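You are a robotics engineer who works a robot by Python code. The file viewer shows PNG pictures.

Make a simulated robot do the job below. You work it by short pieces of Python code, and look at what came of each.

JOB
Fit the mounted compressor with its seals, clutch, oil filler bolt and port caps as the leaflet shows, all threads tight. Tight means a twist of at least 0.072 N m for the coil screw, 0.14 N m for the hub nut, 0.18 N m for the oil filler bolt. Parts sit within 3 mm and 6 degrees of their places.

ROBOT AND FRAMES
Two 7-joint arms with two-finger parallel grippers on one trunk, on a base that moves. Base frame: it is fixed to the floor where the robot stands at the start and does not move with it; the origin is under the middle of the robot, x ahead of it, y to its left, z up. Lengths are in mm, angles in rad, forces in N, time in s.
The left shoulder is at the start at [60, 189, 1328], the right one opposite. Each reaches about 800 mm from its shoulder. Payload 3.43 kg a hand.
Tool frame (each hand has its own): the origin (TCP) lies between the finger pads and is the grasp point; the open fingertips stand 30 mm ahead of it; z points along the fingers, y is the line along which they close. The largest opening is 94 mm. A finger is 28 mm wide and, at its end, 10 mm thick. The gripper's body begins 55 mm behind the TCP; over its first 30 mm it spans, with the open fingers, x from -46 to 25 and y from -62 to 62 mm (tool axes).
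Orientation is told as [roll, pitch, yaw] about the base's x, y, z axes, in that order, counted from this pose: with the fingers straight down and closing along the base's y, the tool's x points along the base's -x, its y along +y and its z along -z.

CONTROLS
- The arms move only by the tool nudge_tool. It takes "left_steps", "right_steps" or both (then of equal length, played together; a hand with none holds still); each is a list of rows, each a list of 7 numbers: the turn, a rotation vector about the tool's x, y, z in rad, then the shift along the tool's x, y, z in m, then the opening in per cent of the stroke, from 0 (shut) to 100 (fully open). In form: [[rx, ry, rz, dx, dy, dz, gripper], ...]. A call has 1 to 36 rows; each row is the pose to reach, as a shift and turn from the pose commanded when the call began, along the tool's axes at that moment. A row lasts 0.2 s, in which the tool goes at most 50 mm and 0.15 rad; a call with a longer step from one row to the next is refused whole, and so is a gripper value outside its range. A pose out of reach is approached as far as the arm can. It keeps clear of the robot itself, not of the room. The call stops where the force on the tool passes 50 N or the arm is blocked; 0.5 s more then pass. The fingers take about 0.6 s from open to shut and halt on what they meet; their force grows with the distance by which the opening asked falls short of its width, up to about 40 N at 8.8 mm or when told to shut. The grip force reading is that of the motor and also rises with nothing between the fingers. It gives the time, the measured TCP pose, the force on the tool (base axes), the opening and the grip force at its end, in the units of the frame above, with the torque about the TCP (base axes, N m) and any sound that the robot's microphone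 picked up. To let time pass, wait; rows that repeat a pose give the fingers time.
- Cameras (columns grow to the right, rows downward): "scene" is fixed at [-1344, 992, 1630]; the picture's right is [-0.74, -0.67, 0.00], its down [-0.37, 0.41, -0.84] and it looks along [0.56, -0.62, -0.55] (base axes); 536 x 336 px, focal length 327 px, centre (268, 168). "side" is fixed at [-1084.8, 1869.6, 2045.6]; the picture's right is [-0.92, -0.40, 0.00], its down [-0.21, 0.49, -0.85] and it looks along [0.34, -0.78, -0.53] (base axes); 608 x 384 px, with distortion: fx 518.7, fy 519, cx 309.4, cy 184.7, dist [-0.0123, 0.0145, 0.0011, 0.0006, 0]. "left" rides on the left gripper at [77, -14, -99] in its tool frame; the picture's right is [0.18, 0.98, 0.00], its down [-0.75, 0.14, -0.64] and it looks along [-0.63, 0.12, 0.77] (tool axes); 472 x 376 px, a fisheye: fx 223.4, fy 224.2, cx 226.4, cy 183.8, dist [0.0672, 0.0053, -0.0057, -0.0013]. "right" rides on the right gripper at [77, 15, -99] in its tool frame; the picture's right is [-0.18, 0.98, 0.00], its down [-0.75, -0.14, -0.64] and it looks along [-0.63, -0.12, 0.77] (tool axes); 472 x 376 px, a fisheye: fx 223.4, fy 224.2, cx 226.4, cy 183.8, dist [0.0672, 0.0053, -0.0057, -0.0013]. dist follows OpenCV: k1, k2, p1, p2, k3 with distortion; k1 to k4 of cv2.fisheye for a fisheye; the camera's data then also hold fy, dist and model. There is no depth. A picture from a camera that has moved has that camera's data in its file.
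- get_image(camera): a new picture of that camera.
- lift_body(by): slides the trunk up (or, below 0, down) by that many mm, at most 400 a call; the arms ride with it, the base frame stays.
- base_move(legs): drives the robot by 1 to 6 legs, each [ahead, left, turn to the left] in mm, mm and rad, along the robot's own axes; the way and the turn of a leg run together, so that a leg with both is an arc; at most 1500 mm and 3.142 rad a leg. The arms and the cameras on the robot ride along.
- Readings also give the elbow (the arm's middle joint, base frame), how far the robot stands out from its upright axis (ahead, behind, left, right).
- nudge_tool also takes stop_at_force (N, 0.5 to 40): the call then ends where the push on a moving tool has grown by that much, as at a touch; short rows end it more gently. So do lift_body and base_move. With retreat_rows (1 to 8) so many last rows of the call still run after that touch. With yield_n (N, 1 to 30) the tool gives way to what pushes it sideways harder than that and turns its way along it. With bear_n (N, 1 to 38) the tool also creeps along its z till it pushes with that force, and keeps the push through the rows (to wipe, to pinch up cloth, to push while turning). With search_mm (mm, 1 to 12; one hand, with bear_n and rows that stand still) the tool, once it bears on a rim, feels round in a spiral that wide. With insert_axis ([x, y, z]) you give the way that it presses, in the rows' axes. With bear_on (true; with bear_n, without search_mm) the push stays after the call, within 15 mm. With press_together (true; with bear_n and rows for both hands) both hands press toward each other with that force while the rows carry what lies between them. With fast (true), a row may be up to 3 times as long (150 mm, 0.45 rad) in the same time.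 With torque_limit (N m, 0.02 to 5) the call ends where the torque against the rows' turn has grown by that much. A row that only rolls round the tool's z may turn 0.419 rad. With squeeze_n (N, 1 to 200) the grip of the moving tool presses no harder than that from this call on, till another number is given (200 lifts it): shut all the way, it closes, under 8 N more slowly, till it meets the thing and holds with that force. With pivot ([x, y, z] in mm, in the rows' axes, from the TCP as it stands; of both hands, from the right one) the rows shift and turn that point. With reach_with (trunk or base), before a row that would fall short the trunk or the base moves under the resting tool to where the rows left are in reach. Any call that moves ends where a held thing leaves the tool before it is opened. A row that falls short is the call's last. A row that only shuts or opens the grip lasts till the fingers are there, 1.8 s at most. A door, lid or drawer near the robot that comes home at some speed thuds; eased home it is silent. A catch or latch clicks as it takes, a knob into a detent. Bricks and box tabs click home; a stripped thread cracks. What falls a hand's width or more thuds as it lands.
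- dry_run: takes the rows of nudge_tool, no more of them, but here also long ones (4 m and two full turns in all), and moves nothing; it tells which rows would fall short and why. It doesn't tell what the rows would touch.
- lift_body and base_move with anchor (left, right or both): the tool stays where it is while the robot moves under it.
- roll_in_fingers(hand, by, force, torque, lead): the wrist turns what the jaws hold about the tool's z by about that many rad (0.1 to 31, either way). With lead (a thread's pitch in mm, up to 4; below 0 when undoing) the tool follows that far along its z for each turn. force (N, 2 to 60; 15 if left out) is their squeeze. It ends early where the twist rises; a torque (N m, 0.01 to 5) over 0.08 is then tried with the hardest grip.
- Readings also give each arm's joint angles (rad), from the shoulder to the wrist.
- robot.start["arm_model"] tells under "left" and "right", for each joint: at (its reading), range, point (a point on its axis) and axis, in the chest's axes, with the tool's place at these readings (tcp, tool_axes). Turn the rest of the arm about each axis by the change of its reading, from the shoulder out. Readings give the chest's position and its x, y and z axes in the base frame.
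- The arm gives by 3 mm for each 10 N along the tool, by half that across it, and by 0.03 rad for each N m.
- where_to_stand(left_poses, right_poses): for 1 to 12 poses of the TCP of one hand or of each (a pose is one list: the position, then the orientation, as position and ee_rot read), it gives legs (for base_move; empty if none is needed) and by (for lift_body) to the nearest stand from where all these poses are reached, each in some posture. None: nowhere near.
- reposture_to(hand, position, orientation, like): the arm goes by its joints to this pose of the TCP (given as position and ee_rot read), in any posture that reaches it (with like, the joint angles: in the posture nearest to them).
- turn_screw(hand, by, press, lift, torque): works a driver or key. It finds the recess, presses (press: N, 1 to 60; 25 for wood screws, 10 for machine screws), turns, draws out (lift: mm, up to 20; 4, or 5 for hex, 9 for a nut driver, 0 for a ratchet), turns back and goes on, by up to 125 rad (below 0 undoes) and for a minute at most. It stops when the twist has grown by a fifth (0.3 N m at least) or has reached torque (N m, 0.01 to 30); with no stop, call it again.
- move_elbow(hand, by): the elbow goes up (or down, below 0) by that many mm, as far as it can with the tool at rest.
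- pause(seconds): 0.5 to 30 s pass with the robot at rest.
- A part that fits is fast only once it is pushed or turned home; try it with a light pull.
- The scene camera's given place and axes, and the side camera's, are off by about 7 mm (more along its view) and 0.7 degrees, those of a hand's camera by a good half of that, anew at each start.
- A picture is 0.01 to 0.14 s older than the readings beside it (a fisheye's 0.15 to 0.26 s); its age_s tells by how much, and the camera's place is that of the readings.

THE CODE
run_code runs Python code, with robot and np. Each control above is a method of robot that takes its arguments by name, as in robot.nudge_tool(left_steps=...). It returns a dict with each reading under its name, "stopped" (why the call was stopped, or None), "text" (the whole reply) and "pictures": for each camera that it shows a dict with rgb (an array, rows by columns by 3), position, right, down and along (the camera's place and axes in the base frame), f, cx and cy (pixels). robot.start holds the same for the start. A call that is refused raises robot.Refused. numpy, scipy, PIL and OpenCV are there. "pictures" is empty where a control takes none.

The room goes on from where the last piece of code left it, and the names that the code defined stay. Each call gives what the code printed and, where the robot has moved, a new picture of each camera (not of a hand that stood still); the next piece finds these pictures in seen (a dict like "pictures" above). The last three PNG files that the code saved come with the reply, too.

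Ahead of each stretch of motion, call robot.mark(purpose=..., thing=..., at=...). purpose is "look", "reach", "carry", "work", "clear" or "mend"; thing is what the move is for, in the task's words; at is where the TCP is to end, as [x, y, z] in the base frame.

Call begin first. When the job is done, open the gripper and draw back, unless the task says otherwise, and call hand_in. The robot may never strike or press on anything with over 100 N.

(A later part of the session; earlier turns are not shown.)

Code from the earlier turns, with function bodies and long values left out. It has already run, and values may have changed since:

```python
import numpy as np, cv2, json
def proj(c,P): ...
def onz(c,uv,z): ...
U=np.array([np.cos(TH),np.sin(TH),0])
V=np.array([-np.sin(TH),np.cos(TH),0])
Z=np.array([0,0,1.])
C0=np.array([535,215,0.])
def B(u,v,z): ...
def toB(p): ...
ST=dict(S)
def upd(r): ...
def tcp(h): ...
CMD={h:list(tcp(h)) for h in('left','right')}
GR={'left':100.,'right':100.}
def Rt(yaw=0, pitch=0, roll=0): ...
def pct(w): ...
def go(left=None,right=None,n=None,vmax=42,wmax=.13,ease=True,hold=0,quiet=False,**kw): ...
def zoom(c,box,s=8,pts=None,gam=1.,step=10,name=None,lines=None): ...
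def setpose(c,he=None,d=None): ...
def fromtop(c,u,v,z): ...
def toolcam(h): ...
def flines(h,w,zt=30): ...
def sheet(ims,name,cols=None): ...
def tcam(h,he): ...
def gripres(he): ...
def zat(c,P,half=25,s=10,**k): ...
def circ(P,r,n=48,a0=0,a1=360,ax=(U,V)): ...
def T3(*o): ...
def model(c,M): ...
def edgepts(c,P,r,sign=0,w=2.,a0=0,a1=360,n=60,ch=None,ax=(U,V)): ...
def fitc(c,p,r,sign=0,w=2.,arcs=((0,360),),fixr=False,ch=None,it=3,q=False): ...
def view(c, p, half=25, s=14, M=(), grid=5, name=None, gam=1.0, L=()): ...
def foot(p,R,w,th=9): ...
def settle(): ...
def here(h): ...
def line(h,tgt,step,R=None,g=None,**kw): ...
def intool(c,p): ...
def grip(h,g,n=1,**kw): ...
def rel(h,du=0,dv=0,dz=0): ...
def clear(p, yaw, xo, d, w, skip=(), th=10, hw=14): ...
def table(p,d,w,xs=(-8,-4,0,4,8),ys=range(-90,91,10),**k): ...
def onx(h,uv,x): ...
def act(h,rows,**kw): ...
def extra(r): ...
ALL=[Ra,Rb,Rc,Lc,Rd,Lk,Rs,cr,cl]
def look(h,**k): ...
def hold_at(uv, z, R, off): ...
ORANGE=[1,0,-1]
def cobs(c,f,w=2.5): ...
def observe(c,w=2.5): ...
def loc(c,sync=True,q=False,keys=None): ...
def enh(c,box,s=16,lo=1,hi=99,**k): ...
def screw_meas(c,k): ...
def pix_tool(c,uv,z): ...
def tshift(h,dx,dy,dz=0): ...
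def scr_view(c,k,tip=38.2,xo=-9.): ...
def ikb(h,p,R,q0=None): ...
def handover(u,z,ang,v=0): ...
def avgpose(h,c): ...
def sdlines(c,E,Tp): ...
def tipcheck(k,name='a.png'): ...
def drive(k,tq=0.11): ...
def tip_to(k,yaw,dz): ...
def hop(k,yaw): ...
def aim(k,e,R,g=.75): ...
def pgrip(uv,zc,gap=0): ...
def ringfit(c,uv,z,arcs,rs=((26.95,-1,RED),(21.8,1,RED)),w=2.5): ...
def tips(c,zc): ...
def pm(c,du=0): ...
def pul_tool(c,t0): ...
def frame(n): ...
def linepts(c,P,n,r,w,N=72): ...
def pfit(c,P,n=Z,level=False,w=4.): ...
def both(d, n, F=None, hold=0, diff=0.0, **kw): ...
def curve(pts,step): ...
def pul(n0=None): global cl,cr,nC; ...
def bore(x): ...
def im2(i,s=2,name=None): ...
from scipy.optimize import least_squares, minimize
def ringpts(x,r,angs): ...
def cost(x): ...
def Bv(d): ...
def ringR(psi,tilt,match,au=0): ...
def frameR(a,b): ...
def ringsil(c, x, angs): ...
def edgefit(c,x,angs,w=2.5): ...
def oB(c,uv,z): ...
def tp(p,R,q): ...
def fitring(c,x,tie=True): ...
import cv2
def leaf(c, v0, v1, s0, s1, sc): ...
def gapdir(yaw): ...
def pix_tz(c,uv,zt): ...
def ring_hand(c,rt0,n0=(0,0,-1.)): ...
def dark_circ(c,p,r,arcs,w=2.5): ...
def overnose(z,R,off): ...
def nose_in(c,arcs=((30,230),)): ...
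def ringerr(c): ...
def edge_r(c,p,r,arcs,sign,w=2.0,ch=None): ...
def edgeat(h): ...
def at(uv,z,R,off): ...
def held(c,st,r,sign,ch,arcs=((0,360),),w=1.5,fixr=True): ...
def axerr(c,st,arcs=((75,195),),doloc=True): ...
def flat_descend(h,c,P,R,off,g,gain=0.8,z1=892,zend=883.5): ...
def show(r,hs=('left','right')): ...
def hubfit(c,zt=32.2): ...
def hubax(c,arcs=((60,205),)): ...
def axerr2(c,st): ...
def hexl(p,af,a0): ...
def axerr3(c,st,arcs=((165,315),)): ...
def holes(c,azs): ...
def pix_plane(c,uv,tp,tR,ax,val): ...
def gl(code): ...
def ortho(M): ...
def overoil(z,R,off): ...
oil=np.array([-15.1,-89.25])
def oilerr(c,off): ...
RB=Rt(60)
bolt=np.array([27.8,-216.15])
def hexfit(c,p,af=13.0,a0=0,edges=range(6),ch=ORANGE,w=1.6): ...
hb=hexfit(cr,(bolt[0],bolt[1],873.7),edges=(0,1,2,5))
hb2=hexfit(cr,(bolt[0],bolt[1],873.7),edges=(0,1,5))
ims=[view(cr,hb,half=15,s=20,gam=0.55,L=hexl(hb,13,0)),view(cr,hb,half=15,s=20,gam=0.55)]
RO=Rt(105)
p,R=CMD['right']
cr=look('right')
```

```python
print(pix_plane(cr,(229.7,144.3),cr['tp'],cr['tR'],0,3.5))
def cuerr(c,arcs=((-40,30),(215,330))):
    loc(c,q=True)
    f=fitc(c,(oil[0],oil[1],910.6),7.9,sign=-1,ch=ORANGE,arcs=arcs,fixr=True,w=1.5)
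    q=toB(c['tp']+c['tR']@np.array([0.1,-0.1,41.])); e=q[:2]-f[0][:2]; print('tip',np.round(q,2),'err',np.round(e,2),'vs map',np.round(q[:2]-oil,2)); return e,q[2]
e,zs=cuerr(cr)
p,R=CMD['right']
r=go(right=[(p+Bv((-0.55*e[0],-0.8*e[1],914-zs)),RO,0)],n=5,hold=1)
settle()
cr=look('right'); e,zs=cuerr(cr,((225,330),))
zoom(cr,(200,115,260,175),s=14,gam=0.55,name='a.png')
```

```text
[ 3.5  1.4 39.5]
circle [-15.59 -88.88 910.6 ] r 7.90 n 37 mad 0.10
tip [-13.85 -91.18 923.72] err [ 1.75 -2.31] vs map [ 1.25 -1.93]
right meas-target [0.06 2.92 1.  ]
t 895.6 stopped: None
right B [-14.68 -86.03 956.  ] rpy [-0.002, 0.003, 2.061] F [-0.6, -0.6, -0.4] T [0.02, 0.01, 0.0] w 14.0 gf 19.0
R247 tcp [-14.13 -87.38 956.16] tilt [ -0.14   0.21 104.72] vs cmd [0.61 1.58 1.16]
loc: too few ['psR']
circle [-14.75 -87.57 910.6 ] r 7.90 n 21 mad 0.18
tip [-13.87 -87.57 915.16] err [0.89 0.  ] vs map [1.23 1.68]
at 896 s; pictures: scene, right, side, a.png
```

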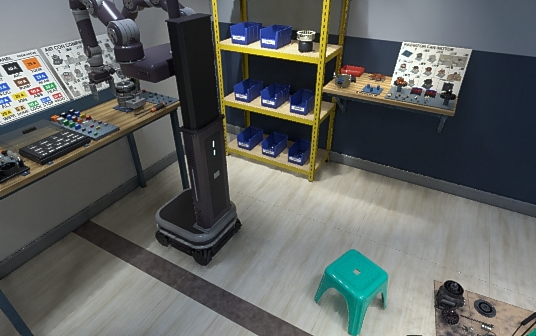

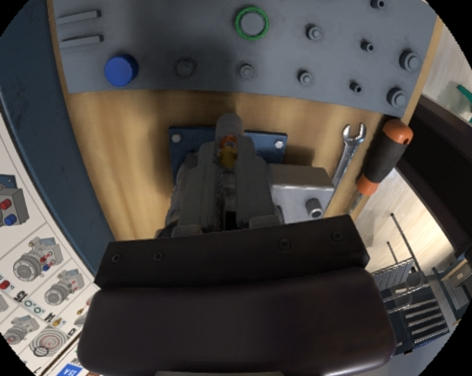

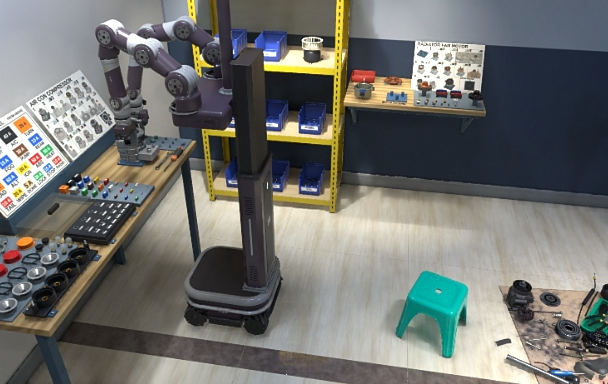

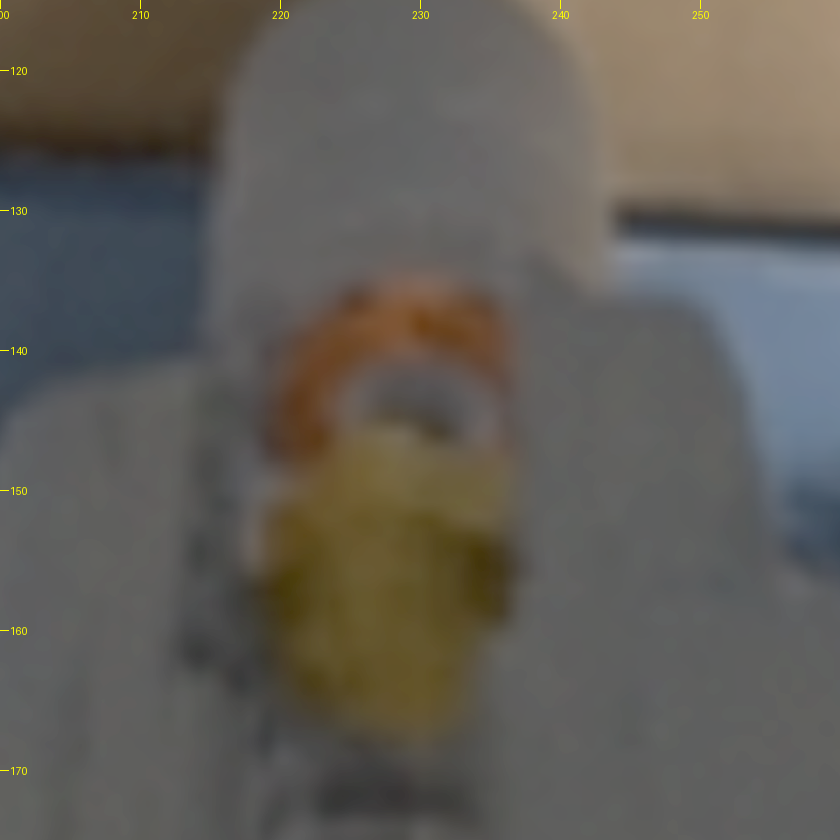

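```python
def cuerr(c):
    f=fitc(c,(c_prev[0],c_prev[1],910.6),7.9,sign=-1,ch=ORANGE,arcs=((230,345),),fixr=True,w=1.8,q=True)
    g=fitc(c,f[0],4.1,sign=1,ch=ORANGE,arcs=((235,340),),fixr=True,w=1.3,q=True)
    q=toB(c['tp']+c['tR']@np.array([0.1,-0.1,40.])); print('tip',np.round(q,2),'outer err',np.round(q[:2]-f[0][:2],2),'inner err',np.round(q[:2]-g[0][:2],2)); return q[:2]-(f[0][:2]+g[0][:2])/2,q[2]
c_prev=np.array([-14.75,-87.6]); e,zs=cuerr(cr)
p,R=CMD['right']
r=go(right=[(p+Bv((-0.8*e[0],-0.8*e[1],912.0-zs)),RO,0)],n=4,hold=1,stop_at_force=3)
settle()
cr=look('right'); c_prev=toB(cr['tp'])[:2]; e,zs=cuerr(cr)
zoom(cr,(200,115,260,175),s=14,gam=0.55,name='a.png')
```

```text
tip [-13.87 -87.56 916.16] outer err [ 0.96 -0.01] inner err [ 0.82 -0.52]
right meas-target [-0.83  0.03 -0.5 ]
t 897.3 stopped: None
right B [-15.67 -87.13 951.5 ] rpy [-0.004, 0.004, 2.07] F [0.6, 0.1, -0.4] T [-0.02, 0.0, 0.02] w 14.0 gf 19.3
R248 tcp [-14.95 -87.63 950.68] tilt [ -0.12   0.34 105.27] vs cmd [-0.11 -0.47 -1.32]
tip [-14.68 -87.91 910.68] outer err [0.62 1.55] inner err [-0.24  1.22]
at 898 s; pictures: scene, right, side, a.png
```

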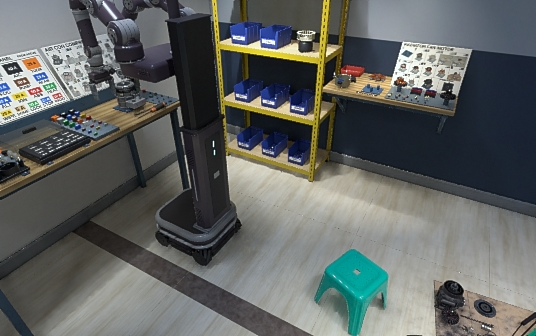

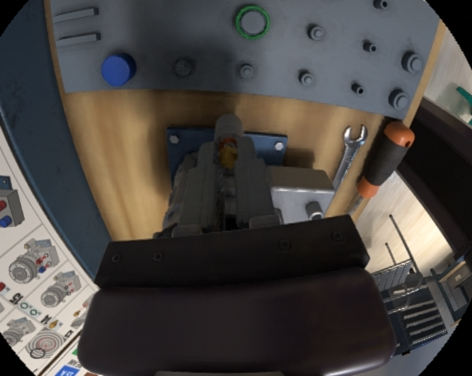

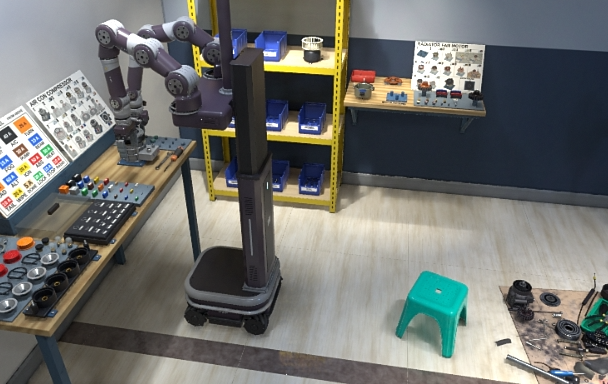

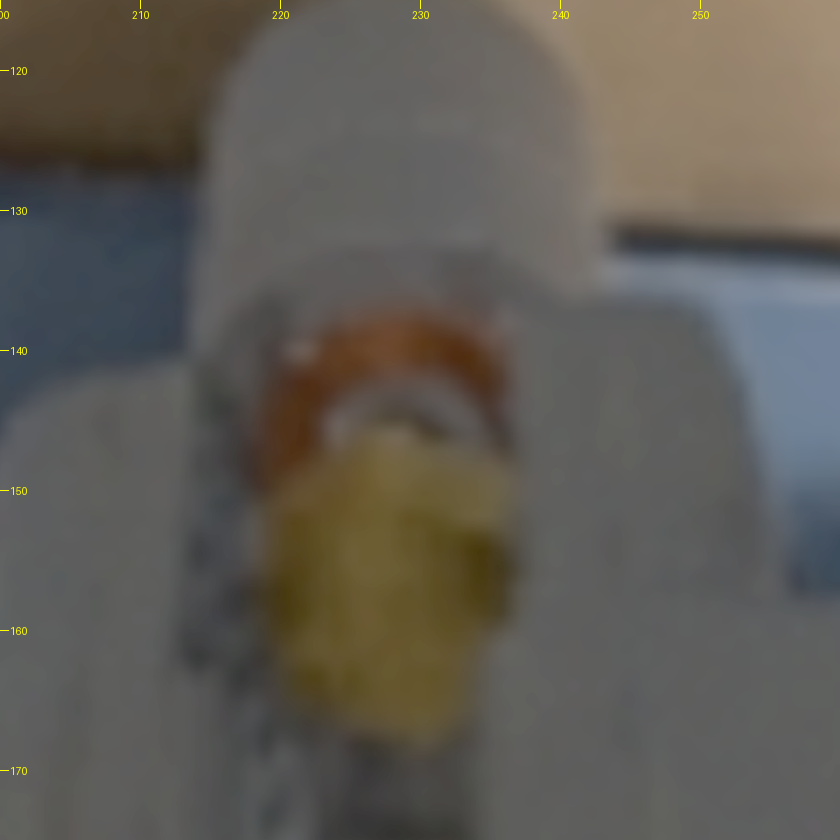

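```python
p,R=CMD['right']
r=go(right=[(p+Bv((-0.1,-1.15,0.1)),R,0)],n=2,hold=1,quiet=True)
r=go(right=[(p+Bv((-0.1,-1.15,-7)),R,0)],n=8,ease=False,stop_at_force=3.5)
settle()
cr=look('right'); c_prev=toB(cr['tp'])[:2]; e,zs=cuerr(cr); print(ST['right_mean force'])
zoom(cr,(200,115,260,175),s=14,gam=0.55,name='a.png')
```

```text
t 900.0 stopped: stopped in row 5 (right hand): the force on the tool changed by as much as was asked; the commanded pose now lies on the row's line, as far along as the tool got
right B [-13.71 -86.67 949.5 ] rpy [-0.004, 0.004, 2.069] F [-0.4, 0.4, -0.7] T [-0.01, -0.02, 0.02] w 14.0 gf 19.5
R249 tcp [-12.5  -87.8  949.97] tilt [ -0.08   0.26 105.23] vs cmd [ 1.21 -1.13  0.47]
tip [-12.28 -88.04 909.97] outer err [0.18 0.  ] inner err [0.57 0.54]
[-0.11, 0.21, 0.4]
at 901 s; pictures: scene, side, a.png
```

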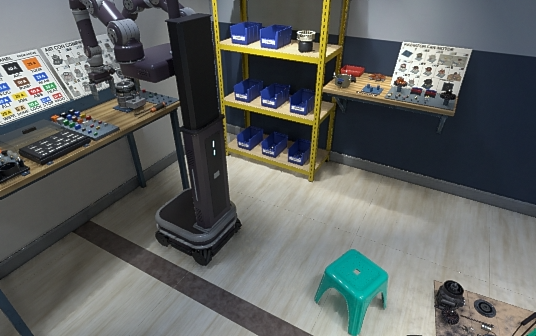

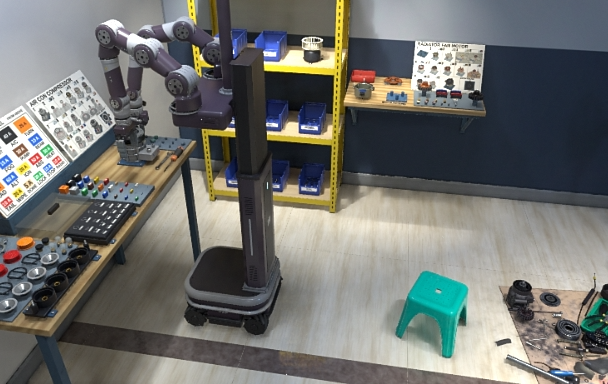

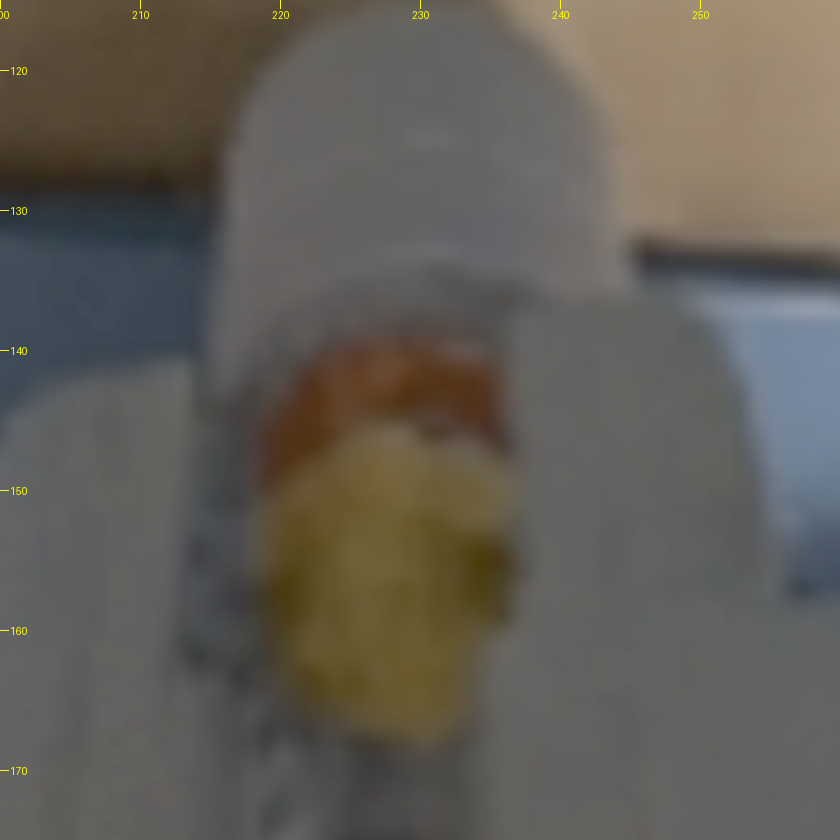

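```python
def patch(c,p,half,s=4):
    n=int(2*half*s); a=(np.arange(n)-(n-1)/2)/s
    uu,vv=np.meshgrid(p[0]+a,p[1]+a,indexing='ij')
    P=C0*np.array([1,1,0])+uu.reshape(-1,1)*U+vv.reshape(-1,1)*V+p[2]*Z
    uv=np.array(proj(c,P)).reshape(n,n,2).astype(np.float32)
    return cv2.remap(c['rgb'].astype(np.float32),uv[...,0],uv[...,1],cv2.INTER_CUBIC)
def reloc(c,cref,feats,sync=False,q=False):
    obs=[]
    for p,half in feats:
        A_=patch(cref,p,half); B_=patch(c,p,half+4)
        m=cv2.matchTemplate(B_,A_,cv2.TM_CCOEFF_NORMED); i,j=np.unravel_index(m.argmax(),m.shape)
        if not(0<i<m.shape[0]-1 and 0<j<m.shape[1]-1) or m.max()<0.85: continue
        di=(m[i-1,j]-m[i+1,j])/(2*(m[i-1,j]-2*m[i,j]+m[i+1,j])); dj=(m[i,j-1]-m[i,j+1])/(2*(m[i,j-1]-2*m[i,j]+m[i,j+1]))
        sh=np.array([i+di-16,j+dj-16])/4
        obs.append((B(*p),np.ravel(proj(c,B(p[0]+sh[0],p[1]+sh[1],p[2])))))
    d0=np.array(c['d'],float).copy()
    def rs(d):
        k=dict(c); setpose(k,d=d)
        return np.r_[np.concatenate([np.ravel(proj(k,P))-uv for P,uv in obs])/0.12, d[:3]/1.5, d[3:]/0.002]
    s_=least_squares(rs,d0,x_scale=[1,1,1,.002,.002,.002],loss='soft_l1')
    c['d']=s_.x; setpose(c,d=s_.x)
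    if not q: print('reloc',len(obs),'d',np.round(s_.x[:3],2),np.round(s_.x[3:]*1000,1),'px %.2f'%(np.sqrt(np.mean(s_.fun[:-6]**2))*0.12),'tcp',np.round(toB(c['tp']),2))
    return c
names={c['name']:i for i,c in enumerate(ALL)}
c246=ALL[names['R246']]
print(c246['d'])
def bp(c,uv,z): return tuple(toB(onz(c,uv,z))[0])
FO=[(bp(c246,(251,25),866),13),(bp(c246,(123,72),873),14),(bp(c246,(178,137),860),7),(bp(c246,(277,143),860),7),(bp(c246,(313,205),923.9),7),(bp(c246,(349,131),854),12),(bp(c246,(301,78),865),8),(bp(c246,(393,96),865),10),(bp(c246,(88,44),864),10)]
for nm in ('R247','R248','R249'):
    c=reloc(ALL[names[nm]],c246,FO)
    print('   tip vs washer centre',np.round(toB(c['tp']+c['tR']@np.array([0.1,-0.1,40.]))-np.array([-15.5,-88.95,910.6]),2))
    fitc(c,(-15.5,-88.95,910.6),7.9,sign=-1,ch=ORANGE,arcs=((230,350),),fixr=True,w=1.8)
```

```text
[ 0.18 -0.65 -0.34 -0.   -0.    0.  ]
reloc 9 d [-0.48 -0.93 -0.81] [-2.7 -1.7  0. ] px 0.31 tcp [-14.81 -88.17 955.34]
   tip vs washer centre [0.98 0.47 4.75]
circle [-15.54 -88.87 910.6 ] r 7.90 n 24 mad 0.14
reloc 9 d [-0.61  0.3   0.09] [-1.6  0.2 -0.7] px 0.41 tcp [-15.47 -87.2  950.76]
   tip vs washer centre [0.27 1.42 0.17]
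circle [-15.84 -89.02 910.6 ] r 7.90 n 24 mad 0.11
reloc 9 d [-1.56 -0.66 -0.29] [-2.4 -0.3 -0. ] px 0.48 tcp [-14.17 -88.08 949.68]
   tip vs washer centre [ 1.55  0.54 -0.92]
circle [-14.08 -88.52 910.6 ] r 7.90 n 24 mad 0.12
at 901 s; pictures: none, as the robot has not moved
```

```python
OC=np.array([-15.5,-88.95,910.6])
def bolterr():
    global cr
    settle(); cr=look('right'); reloc(cr,c246,FO)
    e=toB(cr['tp']+cr['tR']@np.array([0.1,-0.1,40.]))-OC; print('tip err',np.round(e,2),'F',ST['right_mean force'],ST['right_torque'])
    return e
p,R=CMD['right']
r=go(right=[(p+Bv((-1.35,-0.4,0)),R,0)],n=3,hold=1,quiet=True)
e=bolterr()
fitc(cr,OC,7.9,sign=-1,ch=ORANGE,arcs=((230,350),),fixr=True,w=1.8)
```

```text
R250 tcp [-15.87 -88.96 949.37] tilt [ -0.19   0.21 105.19] vs cmd [-2.02 -0.76 -0.59]
reloc 9 d [-0.97 -0.36 -0.57] [-0.4  3.2  0.1] px 0.38 tcp [-16.9  -89.08 948.8 ]
tip err [-1.24 -0.29 -1.8 ] F [0.15, 0.15, -0.13] [0.03, 0.01, -0.01]
circle [-15.78 -90.25 910.6 ] r 7.90 n 24 mad 0.10
at 902 s; pictures: scene, side
```

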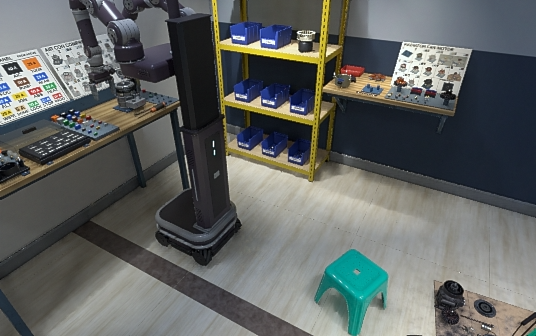

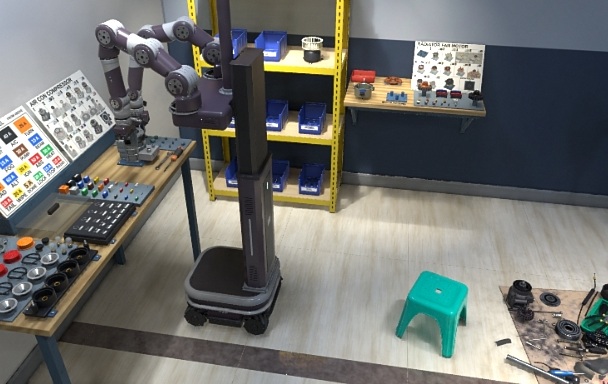

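```python
ims=[zoom(cr,(205,125,255,175),s=12,gam=0.55)]
p,R=CMD['right']
r=go(right=[(p+Bv((0.8,0.2,0)),R,0)],n=2,hold=1,quiet=True)
e=bolterr()
fitc(cr,OC,7.9,sign=-1,ch=ORANGE,arcs=((230,350),),fixr=True,w=1.8)
ims.append(zoom(cr,(205,125,255,175),s=12,gam=0.55)); sheet(ims,'a.png',cols=2)
```

```text
R251 tcp [-15.24 -88.32 949.31] tilt [ -0.15   0.25 105.26] vs cmd [-0.16  0.44 -0.07]
reloc 9 d [-0.59 -0.47  0.72] [-1.6  1.3 -0.9] px 0.08 tcp [-15.92 -88.64 950.02]
tip err [-0.21  0.05 -0.58] F [-0.23, 0.44, -0.05] [0.02, -0.01, 0.03]
circle [-15.58 -89.63 910.6 ] r 7.90 n 24 mad 0.14
at 903 s; pictures: scene, side, a.png
```

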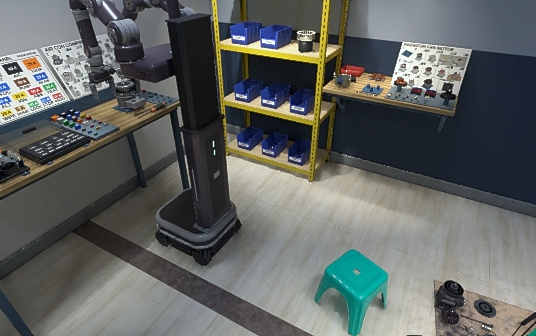

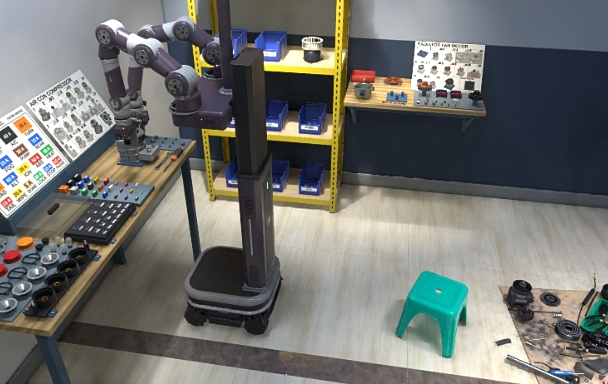

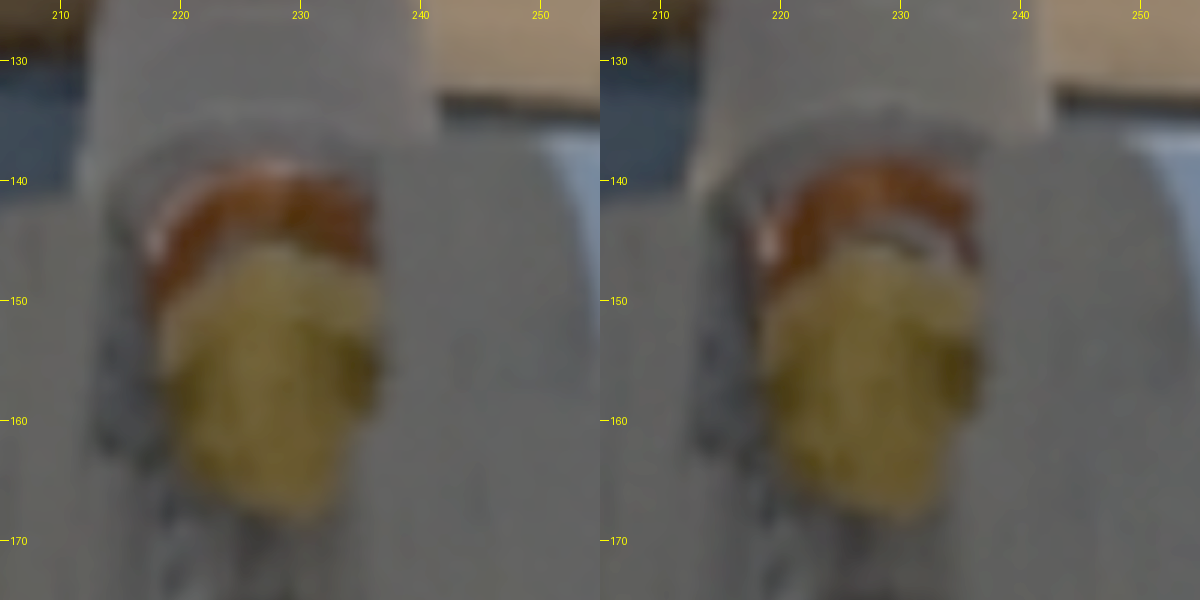

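```python
p,R=CMD['right']
r=go(right=[(p+Bv((0,0,-6)),R,0)],n=10,ease=False,stop_at_force=4)
e=bolterr()
fitc(cr,OC,7.9,sign=-1,ch=ORANGE,arcs=((230,350),),fixr=True,w=1.8)
zoom(cr,(205,125,255,175),s=14,gam=0.55,name='a.png')
```

```text
t 905.7 stopped: stopped in row 10 (right hand): the force on the tool changed by as much as was asked; the commanded pose now lies on the row's line, as far along as the tool got
right B [-15.97 -87.57 947.5 ] rpy [-0.006, 0.002, 2.07] F [1.3, 2.3, -1.2] T [0.03, -0.04, 0.01] w 14.0 gf 18.8
R252 tcp [-14.43 -87.6  947.17] tilt [ -0.36   0.24 105.26] vs cmd [ 1.54 -0.03 -0.33]
reloc 8 d [-1.48 -0.77 -0.18] [-2.9  0.7 -0.7] px 1.38 tcp [-16.05 -88.02 946.99]
tip err [-0.19  0.66 -3.61] F [2.01, 1.52, -0.61] [0.01, -0.04, 0.03]
circle [-16.06 -89.73 910.6 ] r 7.90 n 24 mad 0.10
at 906 s; pictures: scene, right, side, a.png
```

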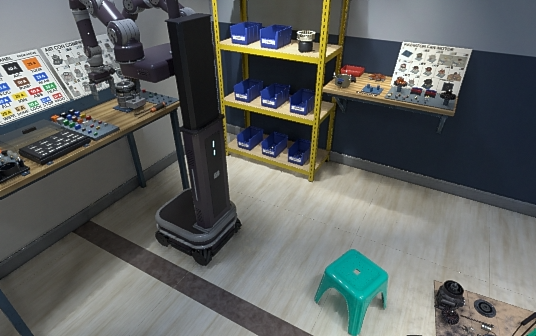

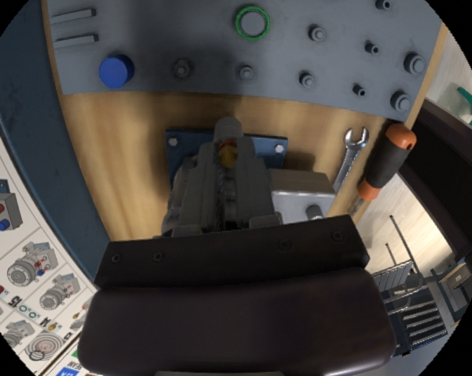

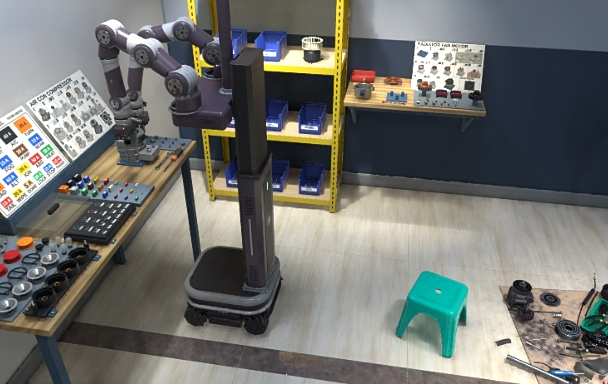

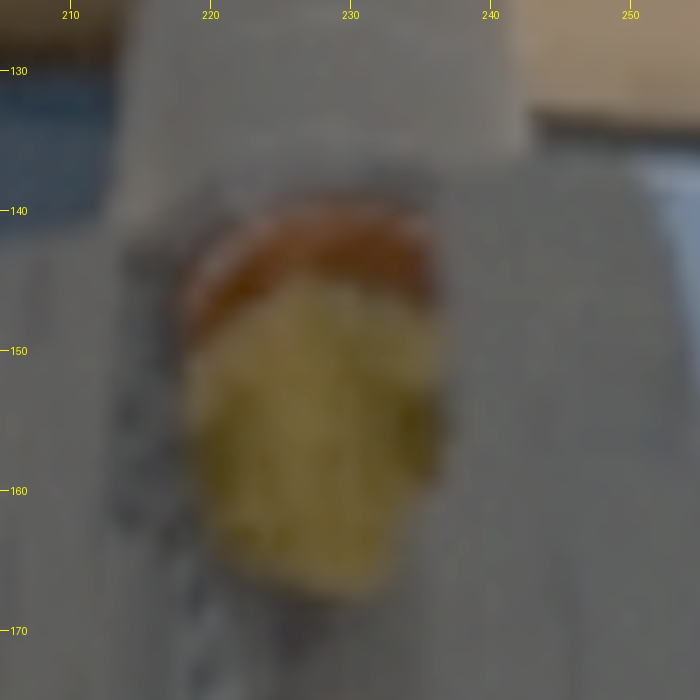

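```python
def yaw_now(h='right'):
    y=CMD[h][1][:,1]; return np.degrees(np.arctan2(y@V,y@U))-90 if np.degrees(np.arctan2(y@V,y@U))>-90 else np.degrees(np.arctan2(y@V,y@U))+270
def rawrows(rows,**kw):
    r=robot.nudge_tool(right_steps=[[float(v) for v in row] for row in rows],**kw); upd(r); GR['right']=rows[-1][6]
    CMD['right']=list(tcp('right')); return r
def brief(r,tag):
    p=toB(np.array(r['right_position'],float))
    print(tag,'t',r['time'],'p',np.round(p,1),'yaw %.1f'%(np.degrees(r['right_ee_rot'][2])-13.3),'F',r['right_ft_force'],'Tz',r['right_torque'][2],'w',r['right_grip_width'],'gf',r['right_grip_force'],r['stopped'] or '', [l for l in r['text'].split('\n') if 'sound' in l or 'reach' in l] or '')
robot.mark(purpose='work',thing='oil filler bolt',at=list(B(oil[0],oil[1],942.5)))
th=np.radians(105.25-62.5)
rows=[[0,0,0,0,0,0.8e-3,0]]+[[0,0,th*k/4,0,0,(0.8+1.25*th*k/4/2/np.pi)*1e-3,0] for k in range(1,5)]
r=rawrows(rows,torque_limit=0.1); brief(r,'turn')
settle(); cr=look('right')
zoom(cr,(205,125,255,175),s=14,gam=0.55,name='a.png')
```

```text
turn t 907.6 p [-15.  -87.4 947. ] yaw 62.5 F [2.1, 1.0, 4.7] Tz -0.01 w 14.0 gf 19.5  
R253 tcp [-14.87 -87.43 946.57] tilt [-0.26 -0.22 62.44] vs cmd [ 0.14 -0.04 -0.43]
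at 908 s; pictures: scene, right, side, a.png
```

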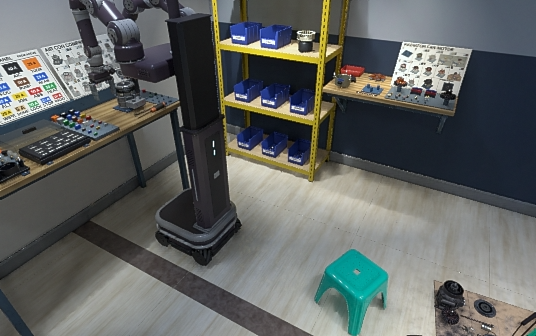

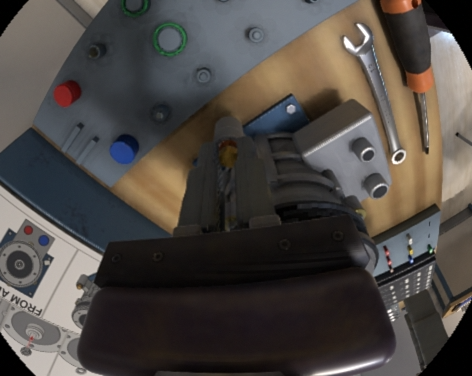

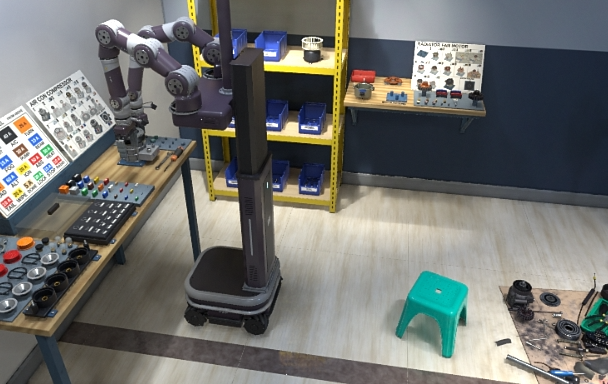

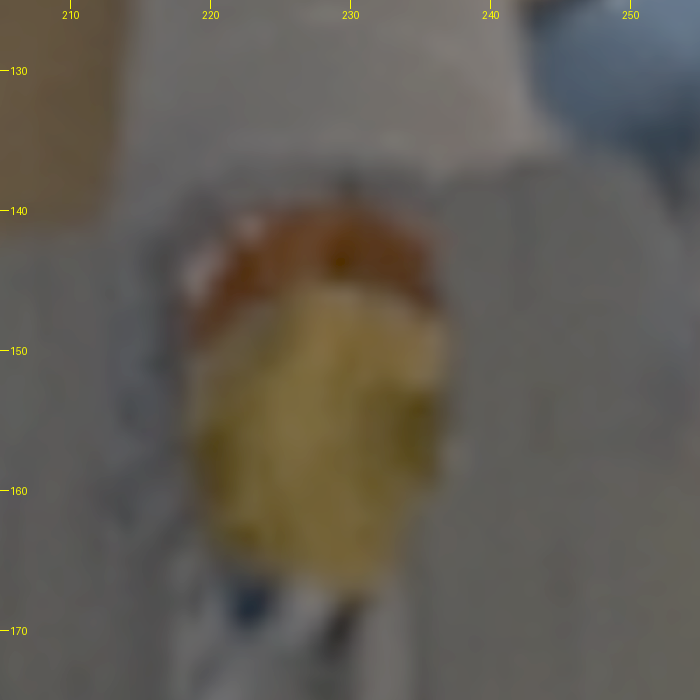

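```python
SW=np.radians(55.5); OPEN=pct(18.3)
def back(dz=0.0,dx=0,dy=0,th=None):
    th=SW if th is None else th
    rows=[[0,0,0,0,0,0,OPEN]]+[[0,0,-th*k/3,dx*1e-3*k/3,dy*1e-3*k/3,dz*1e-3*k/3,OPEN] for k in (1,2,3)]
    return rawrows(rows)
def stroke(sq=15,lim=0.1,th=None):
    th=SW if th is None else th
    rows=[[0,0,0,0,0,0,0]]+[[0,0,th*k/3,0,0,1.25e-3*th*k/3/2/np.pi,0] for k in (1,2,3)]
    return rawrows(rows,squeeze_n=sq,torque_limit=lim)
r=back(dz=-1.0); brief(r,'back')
settle(); cr=look('right')
zoom(cr,(205,125,255,175),s=14,gam=0.55,name='a.png')
```

```text
back t 909.8 p [-16.2 -87.8 946.6] yaw 118.3 F [0.4, 0.0, -0.1] Tz 0.01 w 17.7 gf 0.1  
R254 tcp [-16.06 -87.38 946.09] tilt [  0.01   0.08 117.96] vs cmd [ 0.18  0.44 -0.51]
at 910 s; pictures: scene, right, side, a.png
```

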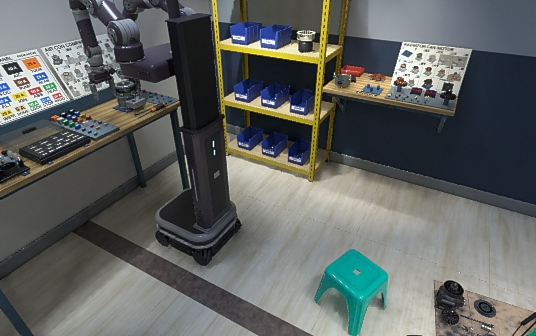

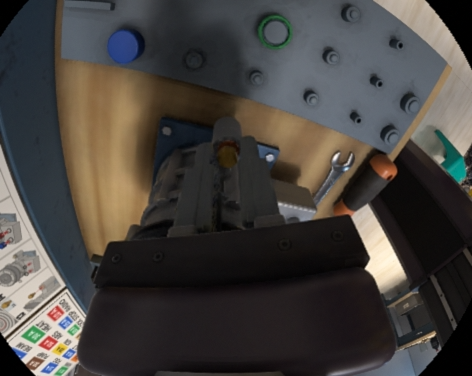

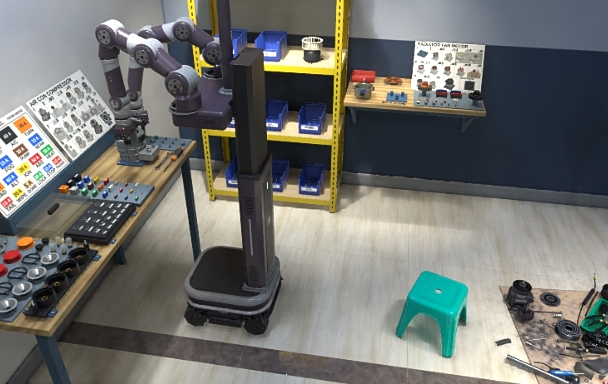

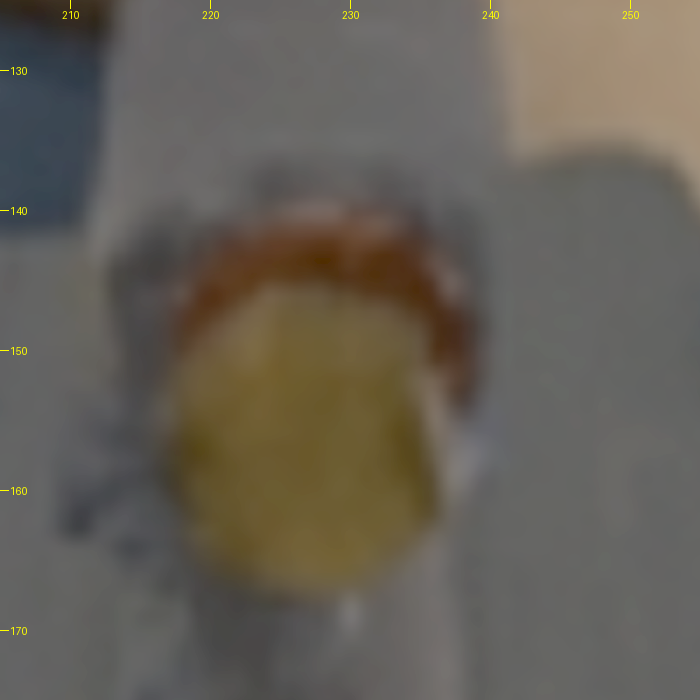

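```python
NST=1
def cycles(n,zmin=941.3):
    global NST
    for i in range(n):
        r=stroke(); NST+=1; brief(r,'turn%d'%NST)
        if r['stopped']: return r
        F=np.array(r['right_ft_force'],float); R=CMD['right'][1]
        Ft=R.T@F
        dx,dy=np.clip(0.07*Ft[:2],-0.4,0.4)*(np.abs(Ft[:2])>1.2)
        dz=float(np.clip(0.15*Ft[2],-0.4,0.2))*(abs(Ft[2])>1.5)
        if r['right_position'][2]<zmin or abs(F).max()>15: print('halt'); return r
        r=back(dz,dx,dy)
        if r['stopped'] or np.abs(r['right_ft_force']).max()>3: brief(r,'back'); return r
    return None
rr=cycles(6)
settle(); cr=look('right')
zoom(cr,(205,125,255,175),s=14,gam=0.55,name='a.png')
```

```text
turn2 t 912.3 p [-15.8 -87.7 947.2] yaw 62.1 F [2.5, 1.5, -0.7] Tz 0.03 w 14.2 gf 12.3  
turn3 t 915.8 p [-16.  -87.1 945.2] yaw 62.0 F [0.8, -1.7, 2.9] Tz 0.0 w 13.8 gf 11.5  
turn4 t 918.6 p [-16.  -88.  946.1] yaw 62.3 F [1.2, -1.4, -0.2] Tz 0.03 w 14.0 gf 11.6  
turn5 t 922.2 p [-14.9 -87.4 947.9] yaw 62.4 F [-0.4, 4.7, 0.6] Tz -0.04 w 14.2 gf 11.7  
turn6 t 925.9 p [-15.4 -87.7 947.1] yaw 62.2 F [1.3, 2.4, 2.0] Tz 0.02 w 14.1 gf 12.8  
turn7 t 929.2 p [-15.6 -88.3 947. ] yaw 62.3 F [1.6, -2.6, 0.0] Tz 0.0 w 14.0 gf 11.8  
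R255 tcp [-14.94 -88.65 945.98] tilt [  0.02  -0.07 117.74] vs cmd [ 0.95 -0.13 -1.02]
at 931 s; pictures: scene, side, a.png
```

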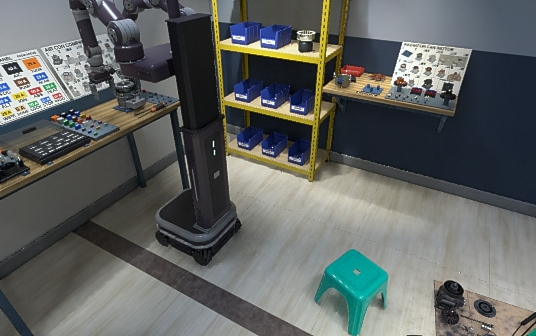

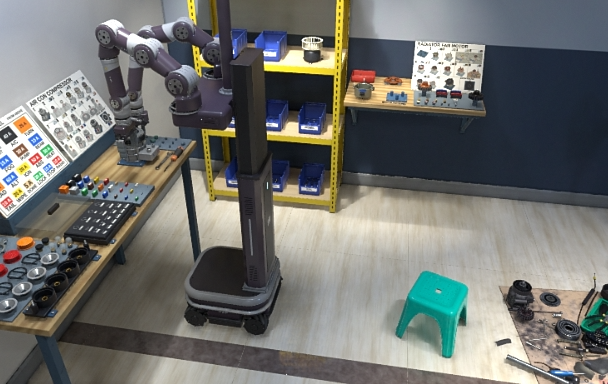

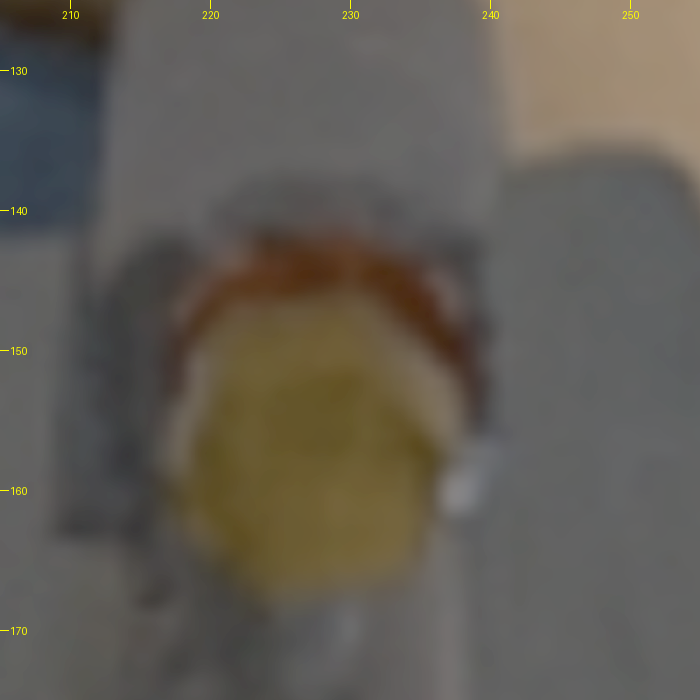

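```python
rr=cycles(9)
settle(); cr=look('right'); reloc(cr,c246,FO)
zoom(cr,(205,125,255,175),s=14,gam=0.55,name='a.png')
```

```text
turn8 t 932.6 p [-16.7 -88.3 946.1] yaw 62.3 F [-1.2, 0.4, 0.3] Tz 0.01 w 13.8 gf 11.5  
turn9 t 935.8 p [-15.7 -87.2 946.7] yaw 62.3 F [-0.5, -0.1, 0.4] Tz 0.03 w 13.6 gf 12.3  
turn10 t 939.1 p [-14.7 -87.8 946.1] yaw 62.2 F [-0.9, 1.0, 0.6] Tz 0.02 w 14.0 gf 11.5  
turn11 t 942.1 p [-16.9 -88.9 945.4] yaw 62.1 F [-1.3, -2.1, 3.4] Tz -0.02 w 13.9 gf 12.6  
turn12 t 945.1 p [-15.6 -88.8 946.1] yaw 62.2 F [-1.5, 1.6, 0.2] Tz -0.01 w 13.8 gf 12.4  
turn13 t 948.7 p [-15.4 -87.9 945.8] yaw 62.2 F [-0.4, 4.5, 0.6] Tz -0.02 w 14.1 gf 11.5  
turn14 t 952.5 p [-15.3 -88.3 944.7] yaw 62.2 F [-1.1, 0.9, -0.6] Tz -0.01 w 13.9 gf 12.4  
turn15 t 955.2 p [-15.2 -88.  944.9] yaw 62.1 F [1.5, 3.3, 0.3] Tz 0.04 w 14.1 gf 11.7  
turn16 t 958.5 p [-15.9 -87.2 945.9] yaw 61.9 F [1.6, 2.9, 4.9] Tz 0.01 w 14.3 gf 13.1  
back t 960.7 p [-16.2 -88.5 945.5] yaw 118.0 F [0.7, -4.1, 0.5] Tz -0.03 w 19.6 gf 0.0  
R256 tcp [-15.23 -88.53 944.58] tilt [  0.07  -0.15 118.03] vs cmd [ 0.97  0.01 -0.92]
reloc 7 d [-0.16 -1.45  0.46] [-0.1  2.7 -1.8] px 0.26 tcp [-15.73 -89.91 945.05]
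at 961 s; pictures: scene, side, a.png
```

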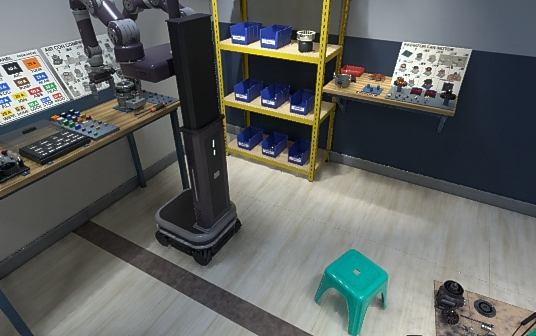

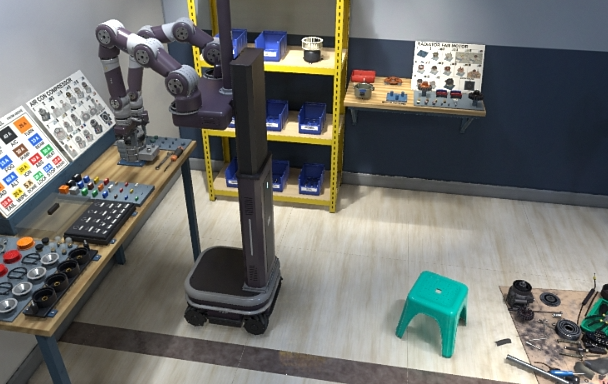

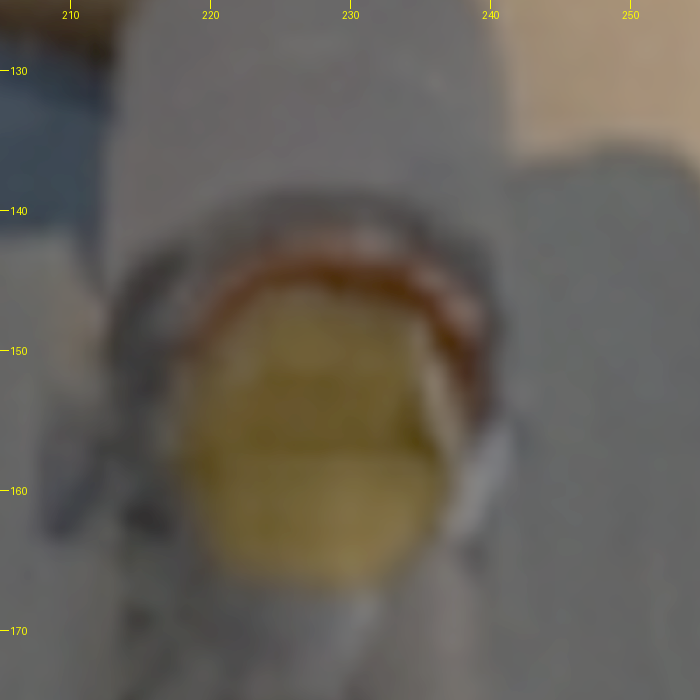

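```python
r=rawrows([[0,0,np.radians(5),0,0,0.4e-3,OPEN]]); brief(r,'ease')
SW=np.radians(47); OPEN=pct(17.8)
rr=cycles(7)
settle(); cr=look('right'); reloc(cr,c246,FO)
zoom(cr,(205,125,255,175),s=14,gam=0.55,name='a.png')
```

```text
ease t 961.8 p [-16.5 -88.2 946.2] yaw 113.2 F [-2.0, -1.9, 0.9] Tz 0.0 w 18.2 gf 0.1  
turn17 t 963.4 p [-14.3 -87.6 944.9] yaw 65.7 F [-0.4, 0.6, 3.0] Tz 0.02 w 14.3 gf 11.9  
turn18 t 966.3 p [-16.1 -88.6 945.6] yaw 65.7 F [0.9, 2.4, 2.5] Tz 0.02 w 14.1 gf 11.4  
turn19 t 969.3 p [-16.4 -89.2 945.9] yaw 65.7 F [-2.0, -2.2, 3.3] Tz -0.05 w 14.0 gf 13.1  
turn20 t 973.8 p [-16.7 -88.  945.5] yaw 65.8 F [1.8, 0.9, 0.0] Tz 0.04 w 14.4 gf 11.5  
turn21 t 976.8 p [-15.6 -88.3 945.5] yaw 65.5 F [1.9, -2.2, -0.1] Tz 0.0 w 13.7 gf 12.5  
turn22 t 980.1 p [-15.5 -87.5 944.3] yaw 65.7 F [0.7, -1.4, 0.6] Tz -0.02 w 14.1 gf 12.1  
turn23 t 983.4 p [-14.7 -87.8 945.3] yaw 65.8 F [-1.3, 0.9, -0.7] Tz -0.03 w 14.1 gf 12.4  
R257 tcp [-13.47 -88.3  945.17] tilt [ -0.2   -0.01 112.98] vs cmd [ 2.34  0.75 -0.83]
reloc 7 d [-1.29 -1.44 -0.65] [-0.5  2.   0.6] px 0.12 tcp [-15.06 -89.4  944.52]
at 985 s; pictures: scene, right, side, a.png
```

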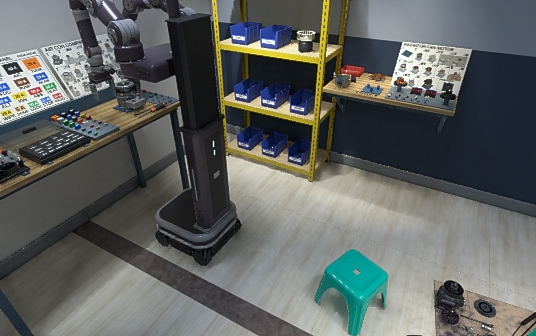

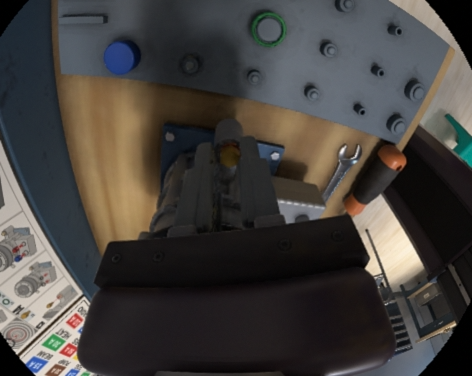

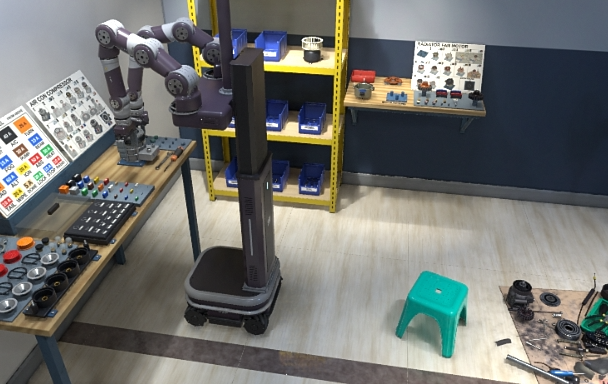

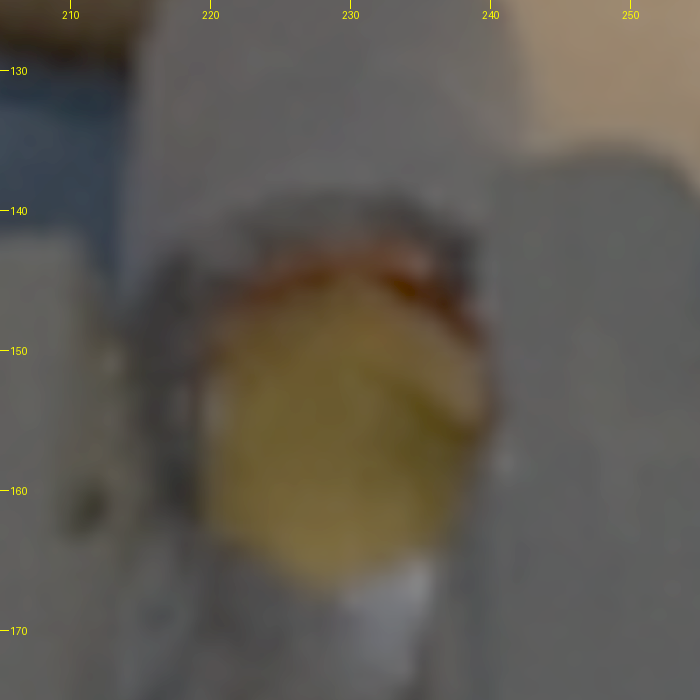

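```python
r=rawrows([[0,0,0,0,0.4e-3,1.6e-3,OPEN]]); brief(r,'lower')
rr=cycles(8,zmin=940.8)
settle(); cr=look('right')
zoom(cr,(205,125,255,175),s=14,gam=0.55,name='a.png')
```

```text
lower t 986.0 p [-17.1 -87.6 943.9] yaw 113.1 F [-0.5, -0.4, 0.2] Tz -0.02 w 18.2 gf 0.0  
turn24 t 988.3 p [-16.7 -88.1 944. ] yaw 65.8 F [-0.6, 1.8, 3.3] Tz -0.02 w 14.0 gf 11.8  
turn25 t 991.2 p [-16.4 -88.3 941.6] yaw 65.6 F [1.7, -2.7, -0.1] Tz 0.0 w 14.4 gf 12.0  
turn26 t 994.4 p [-16.3 -88.4 941.8] yaw 65.7 F [-0.5, 1.2, 2.0] Tz 0.01 w 14.1 gf 12.1  
turn27 t 997.4 p [-16.3 -88.2 943.6] yaw 65.7 F [-1.7, 0.4, -0.6] Tz 0.01 w 13.8 gf 11.9  
turn28 t 1001.0 p [-15.1 -88.6 942.3] yaw 65.8 F [1.3, -1.3, 0.2] Tz 0.01 w 13.9 gf 12.6  
turn29 t 1004.4 p [-15.3 -89.7 942. ] yaw 65.8 F [-1.5, 0.3, 2.2] Tz -0.02 w 13.7 gf 12.4  
turn30 t 1008.3 p [-16.4 -88.  941.7] yaw 65.8 F [-1.3, 1.8, 0.2] Tz -0.03 w 13.8 gf 12.1  
turn31 t 1012.6 p [-15.5 -87.1 942.4] yaw 65.6 F [3.2, -0.9, 0.3] Tz 0.05 w 14.0 gf 11.7  
R258 tcp [-15.   -88.15 943.09] tilt [  0.08  -0.01 113.01] vs cmd [ 2.01 -0.52  1.19]
at 1015 s; pictures: scene, right, side, a.png
```

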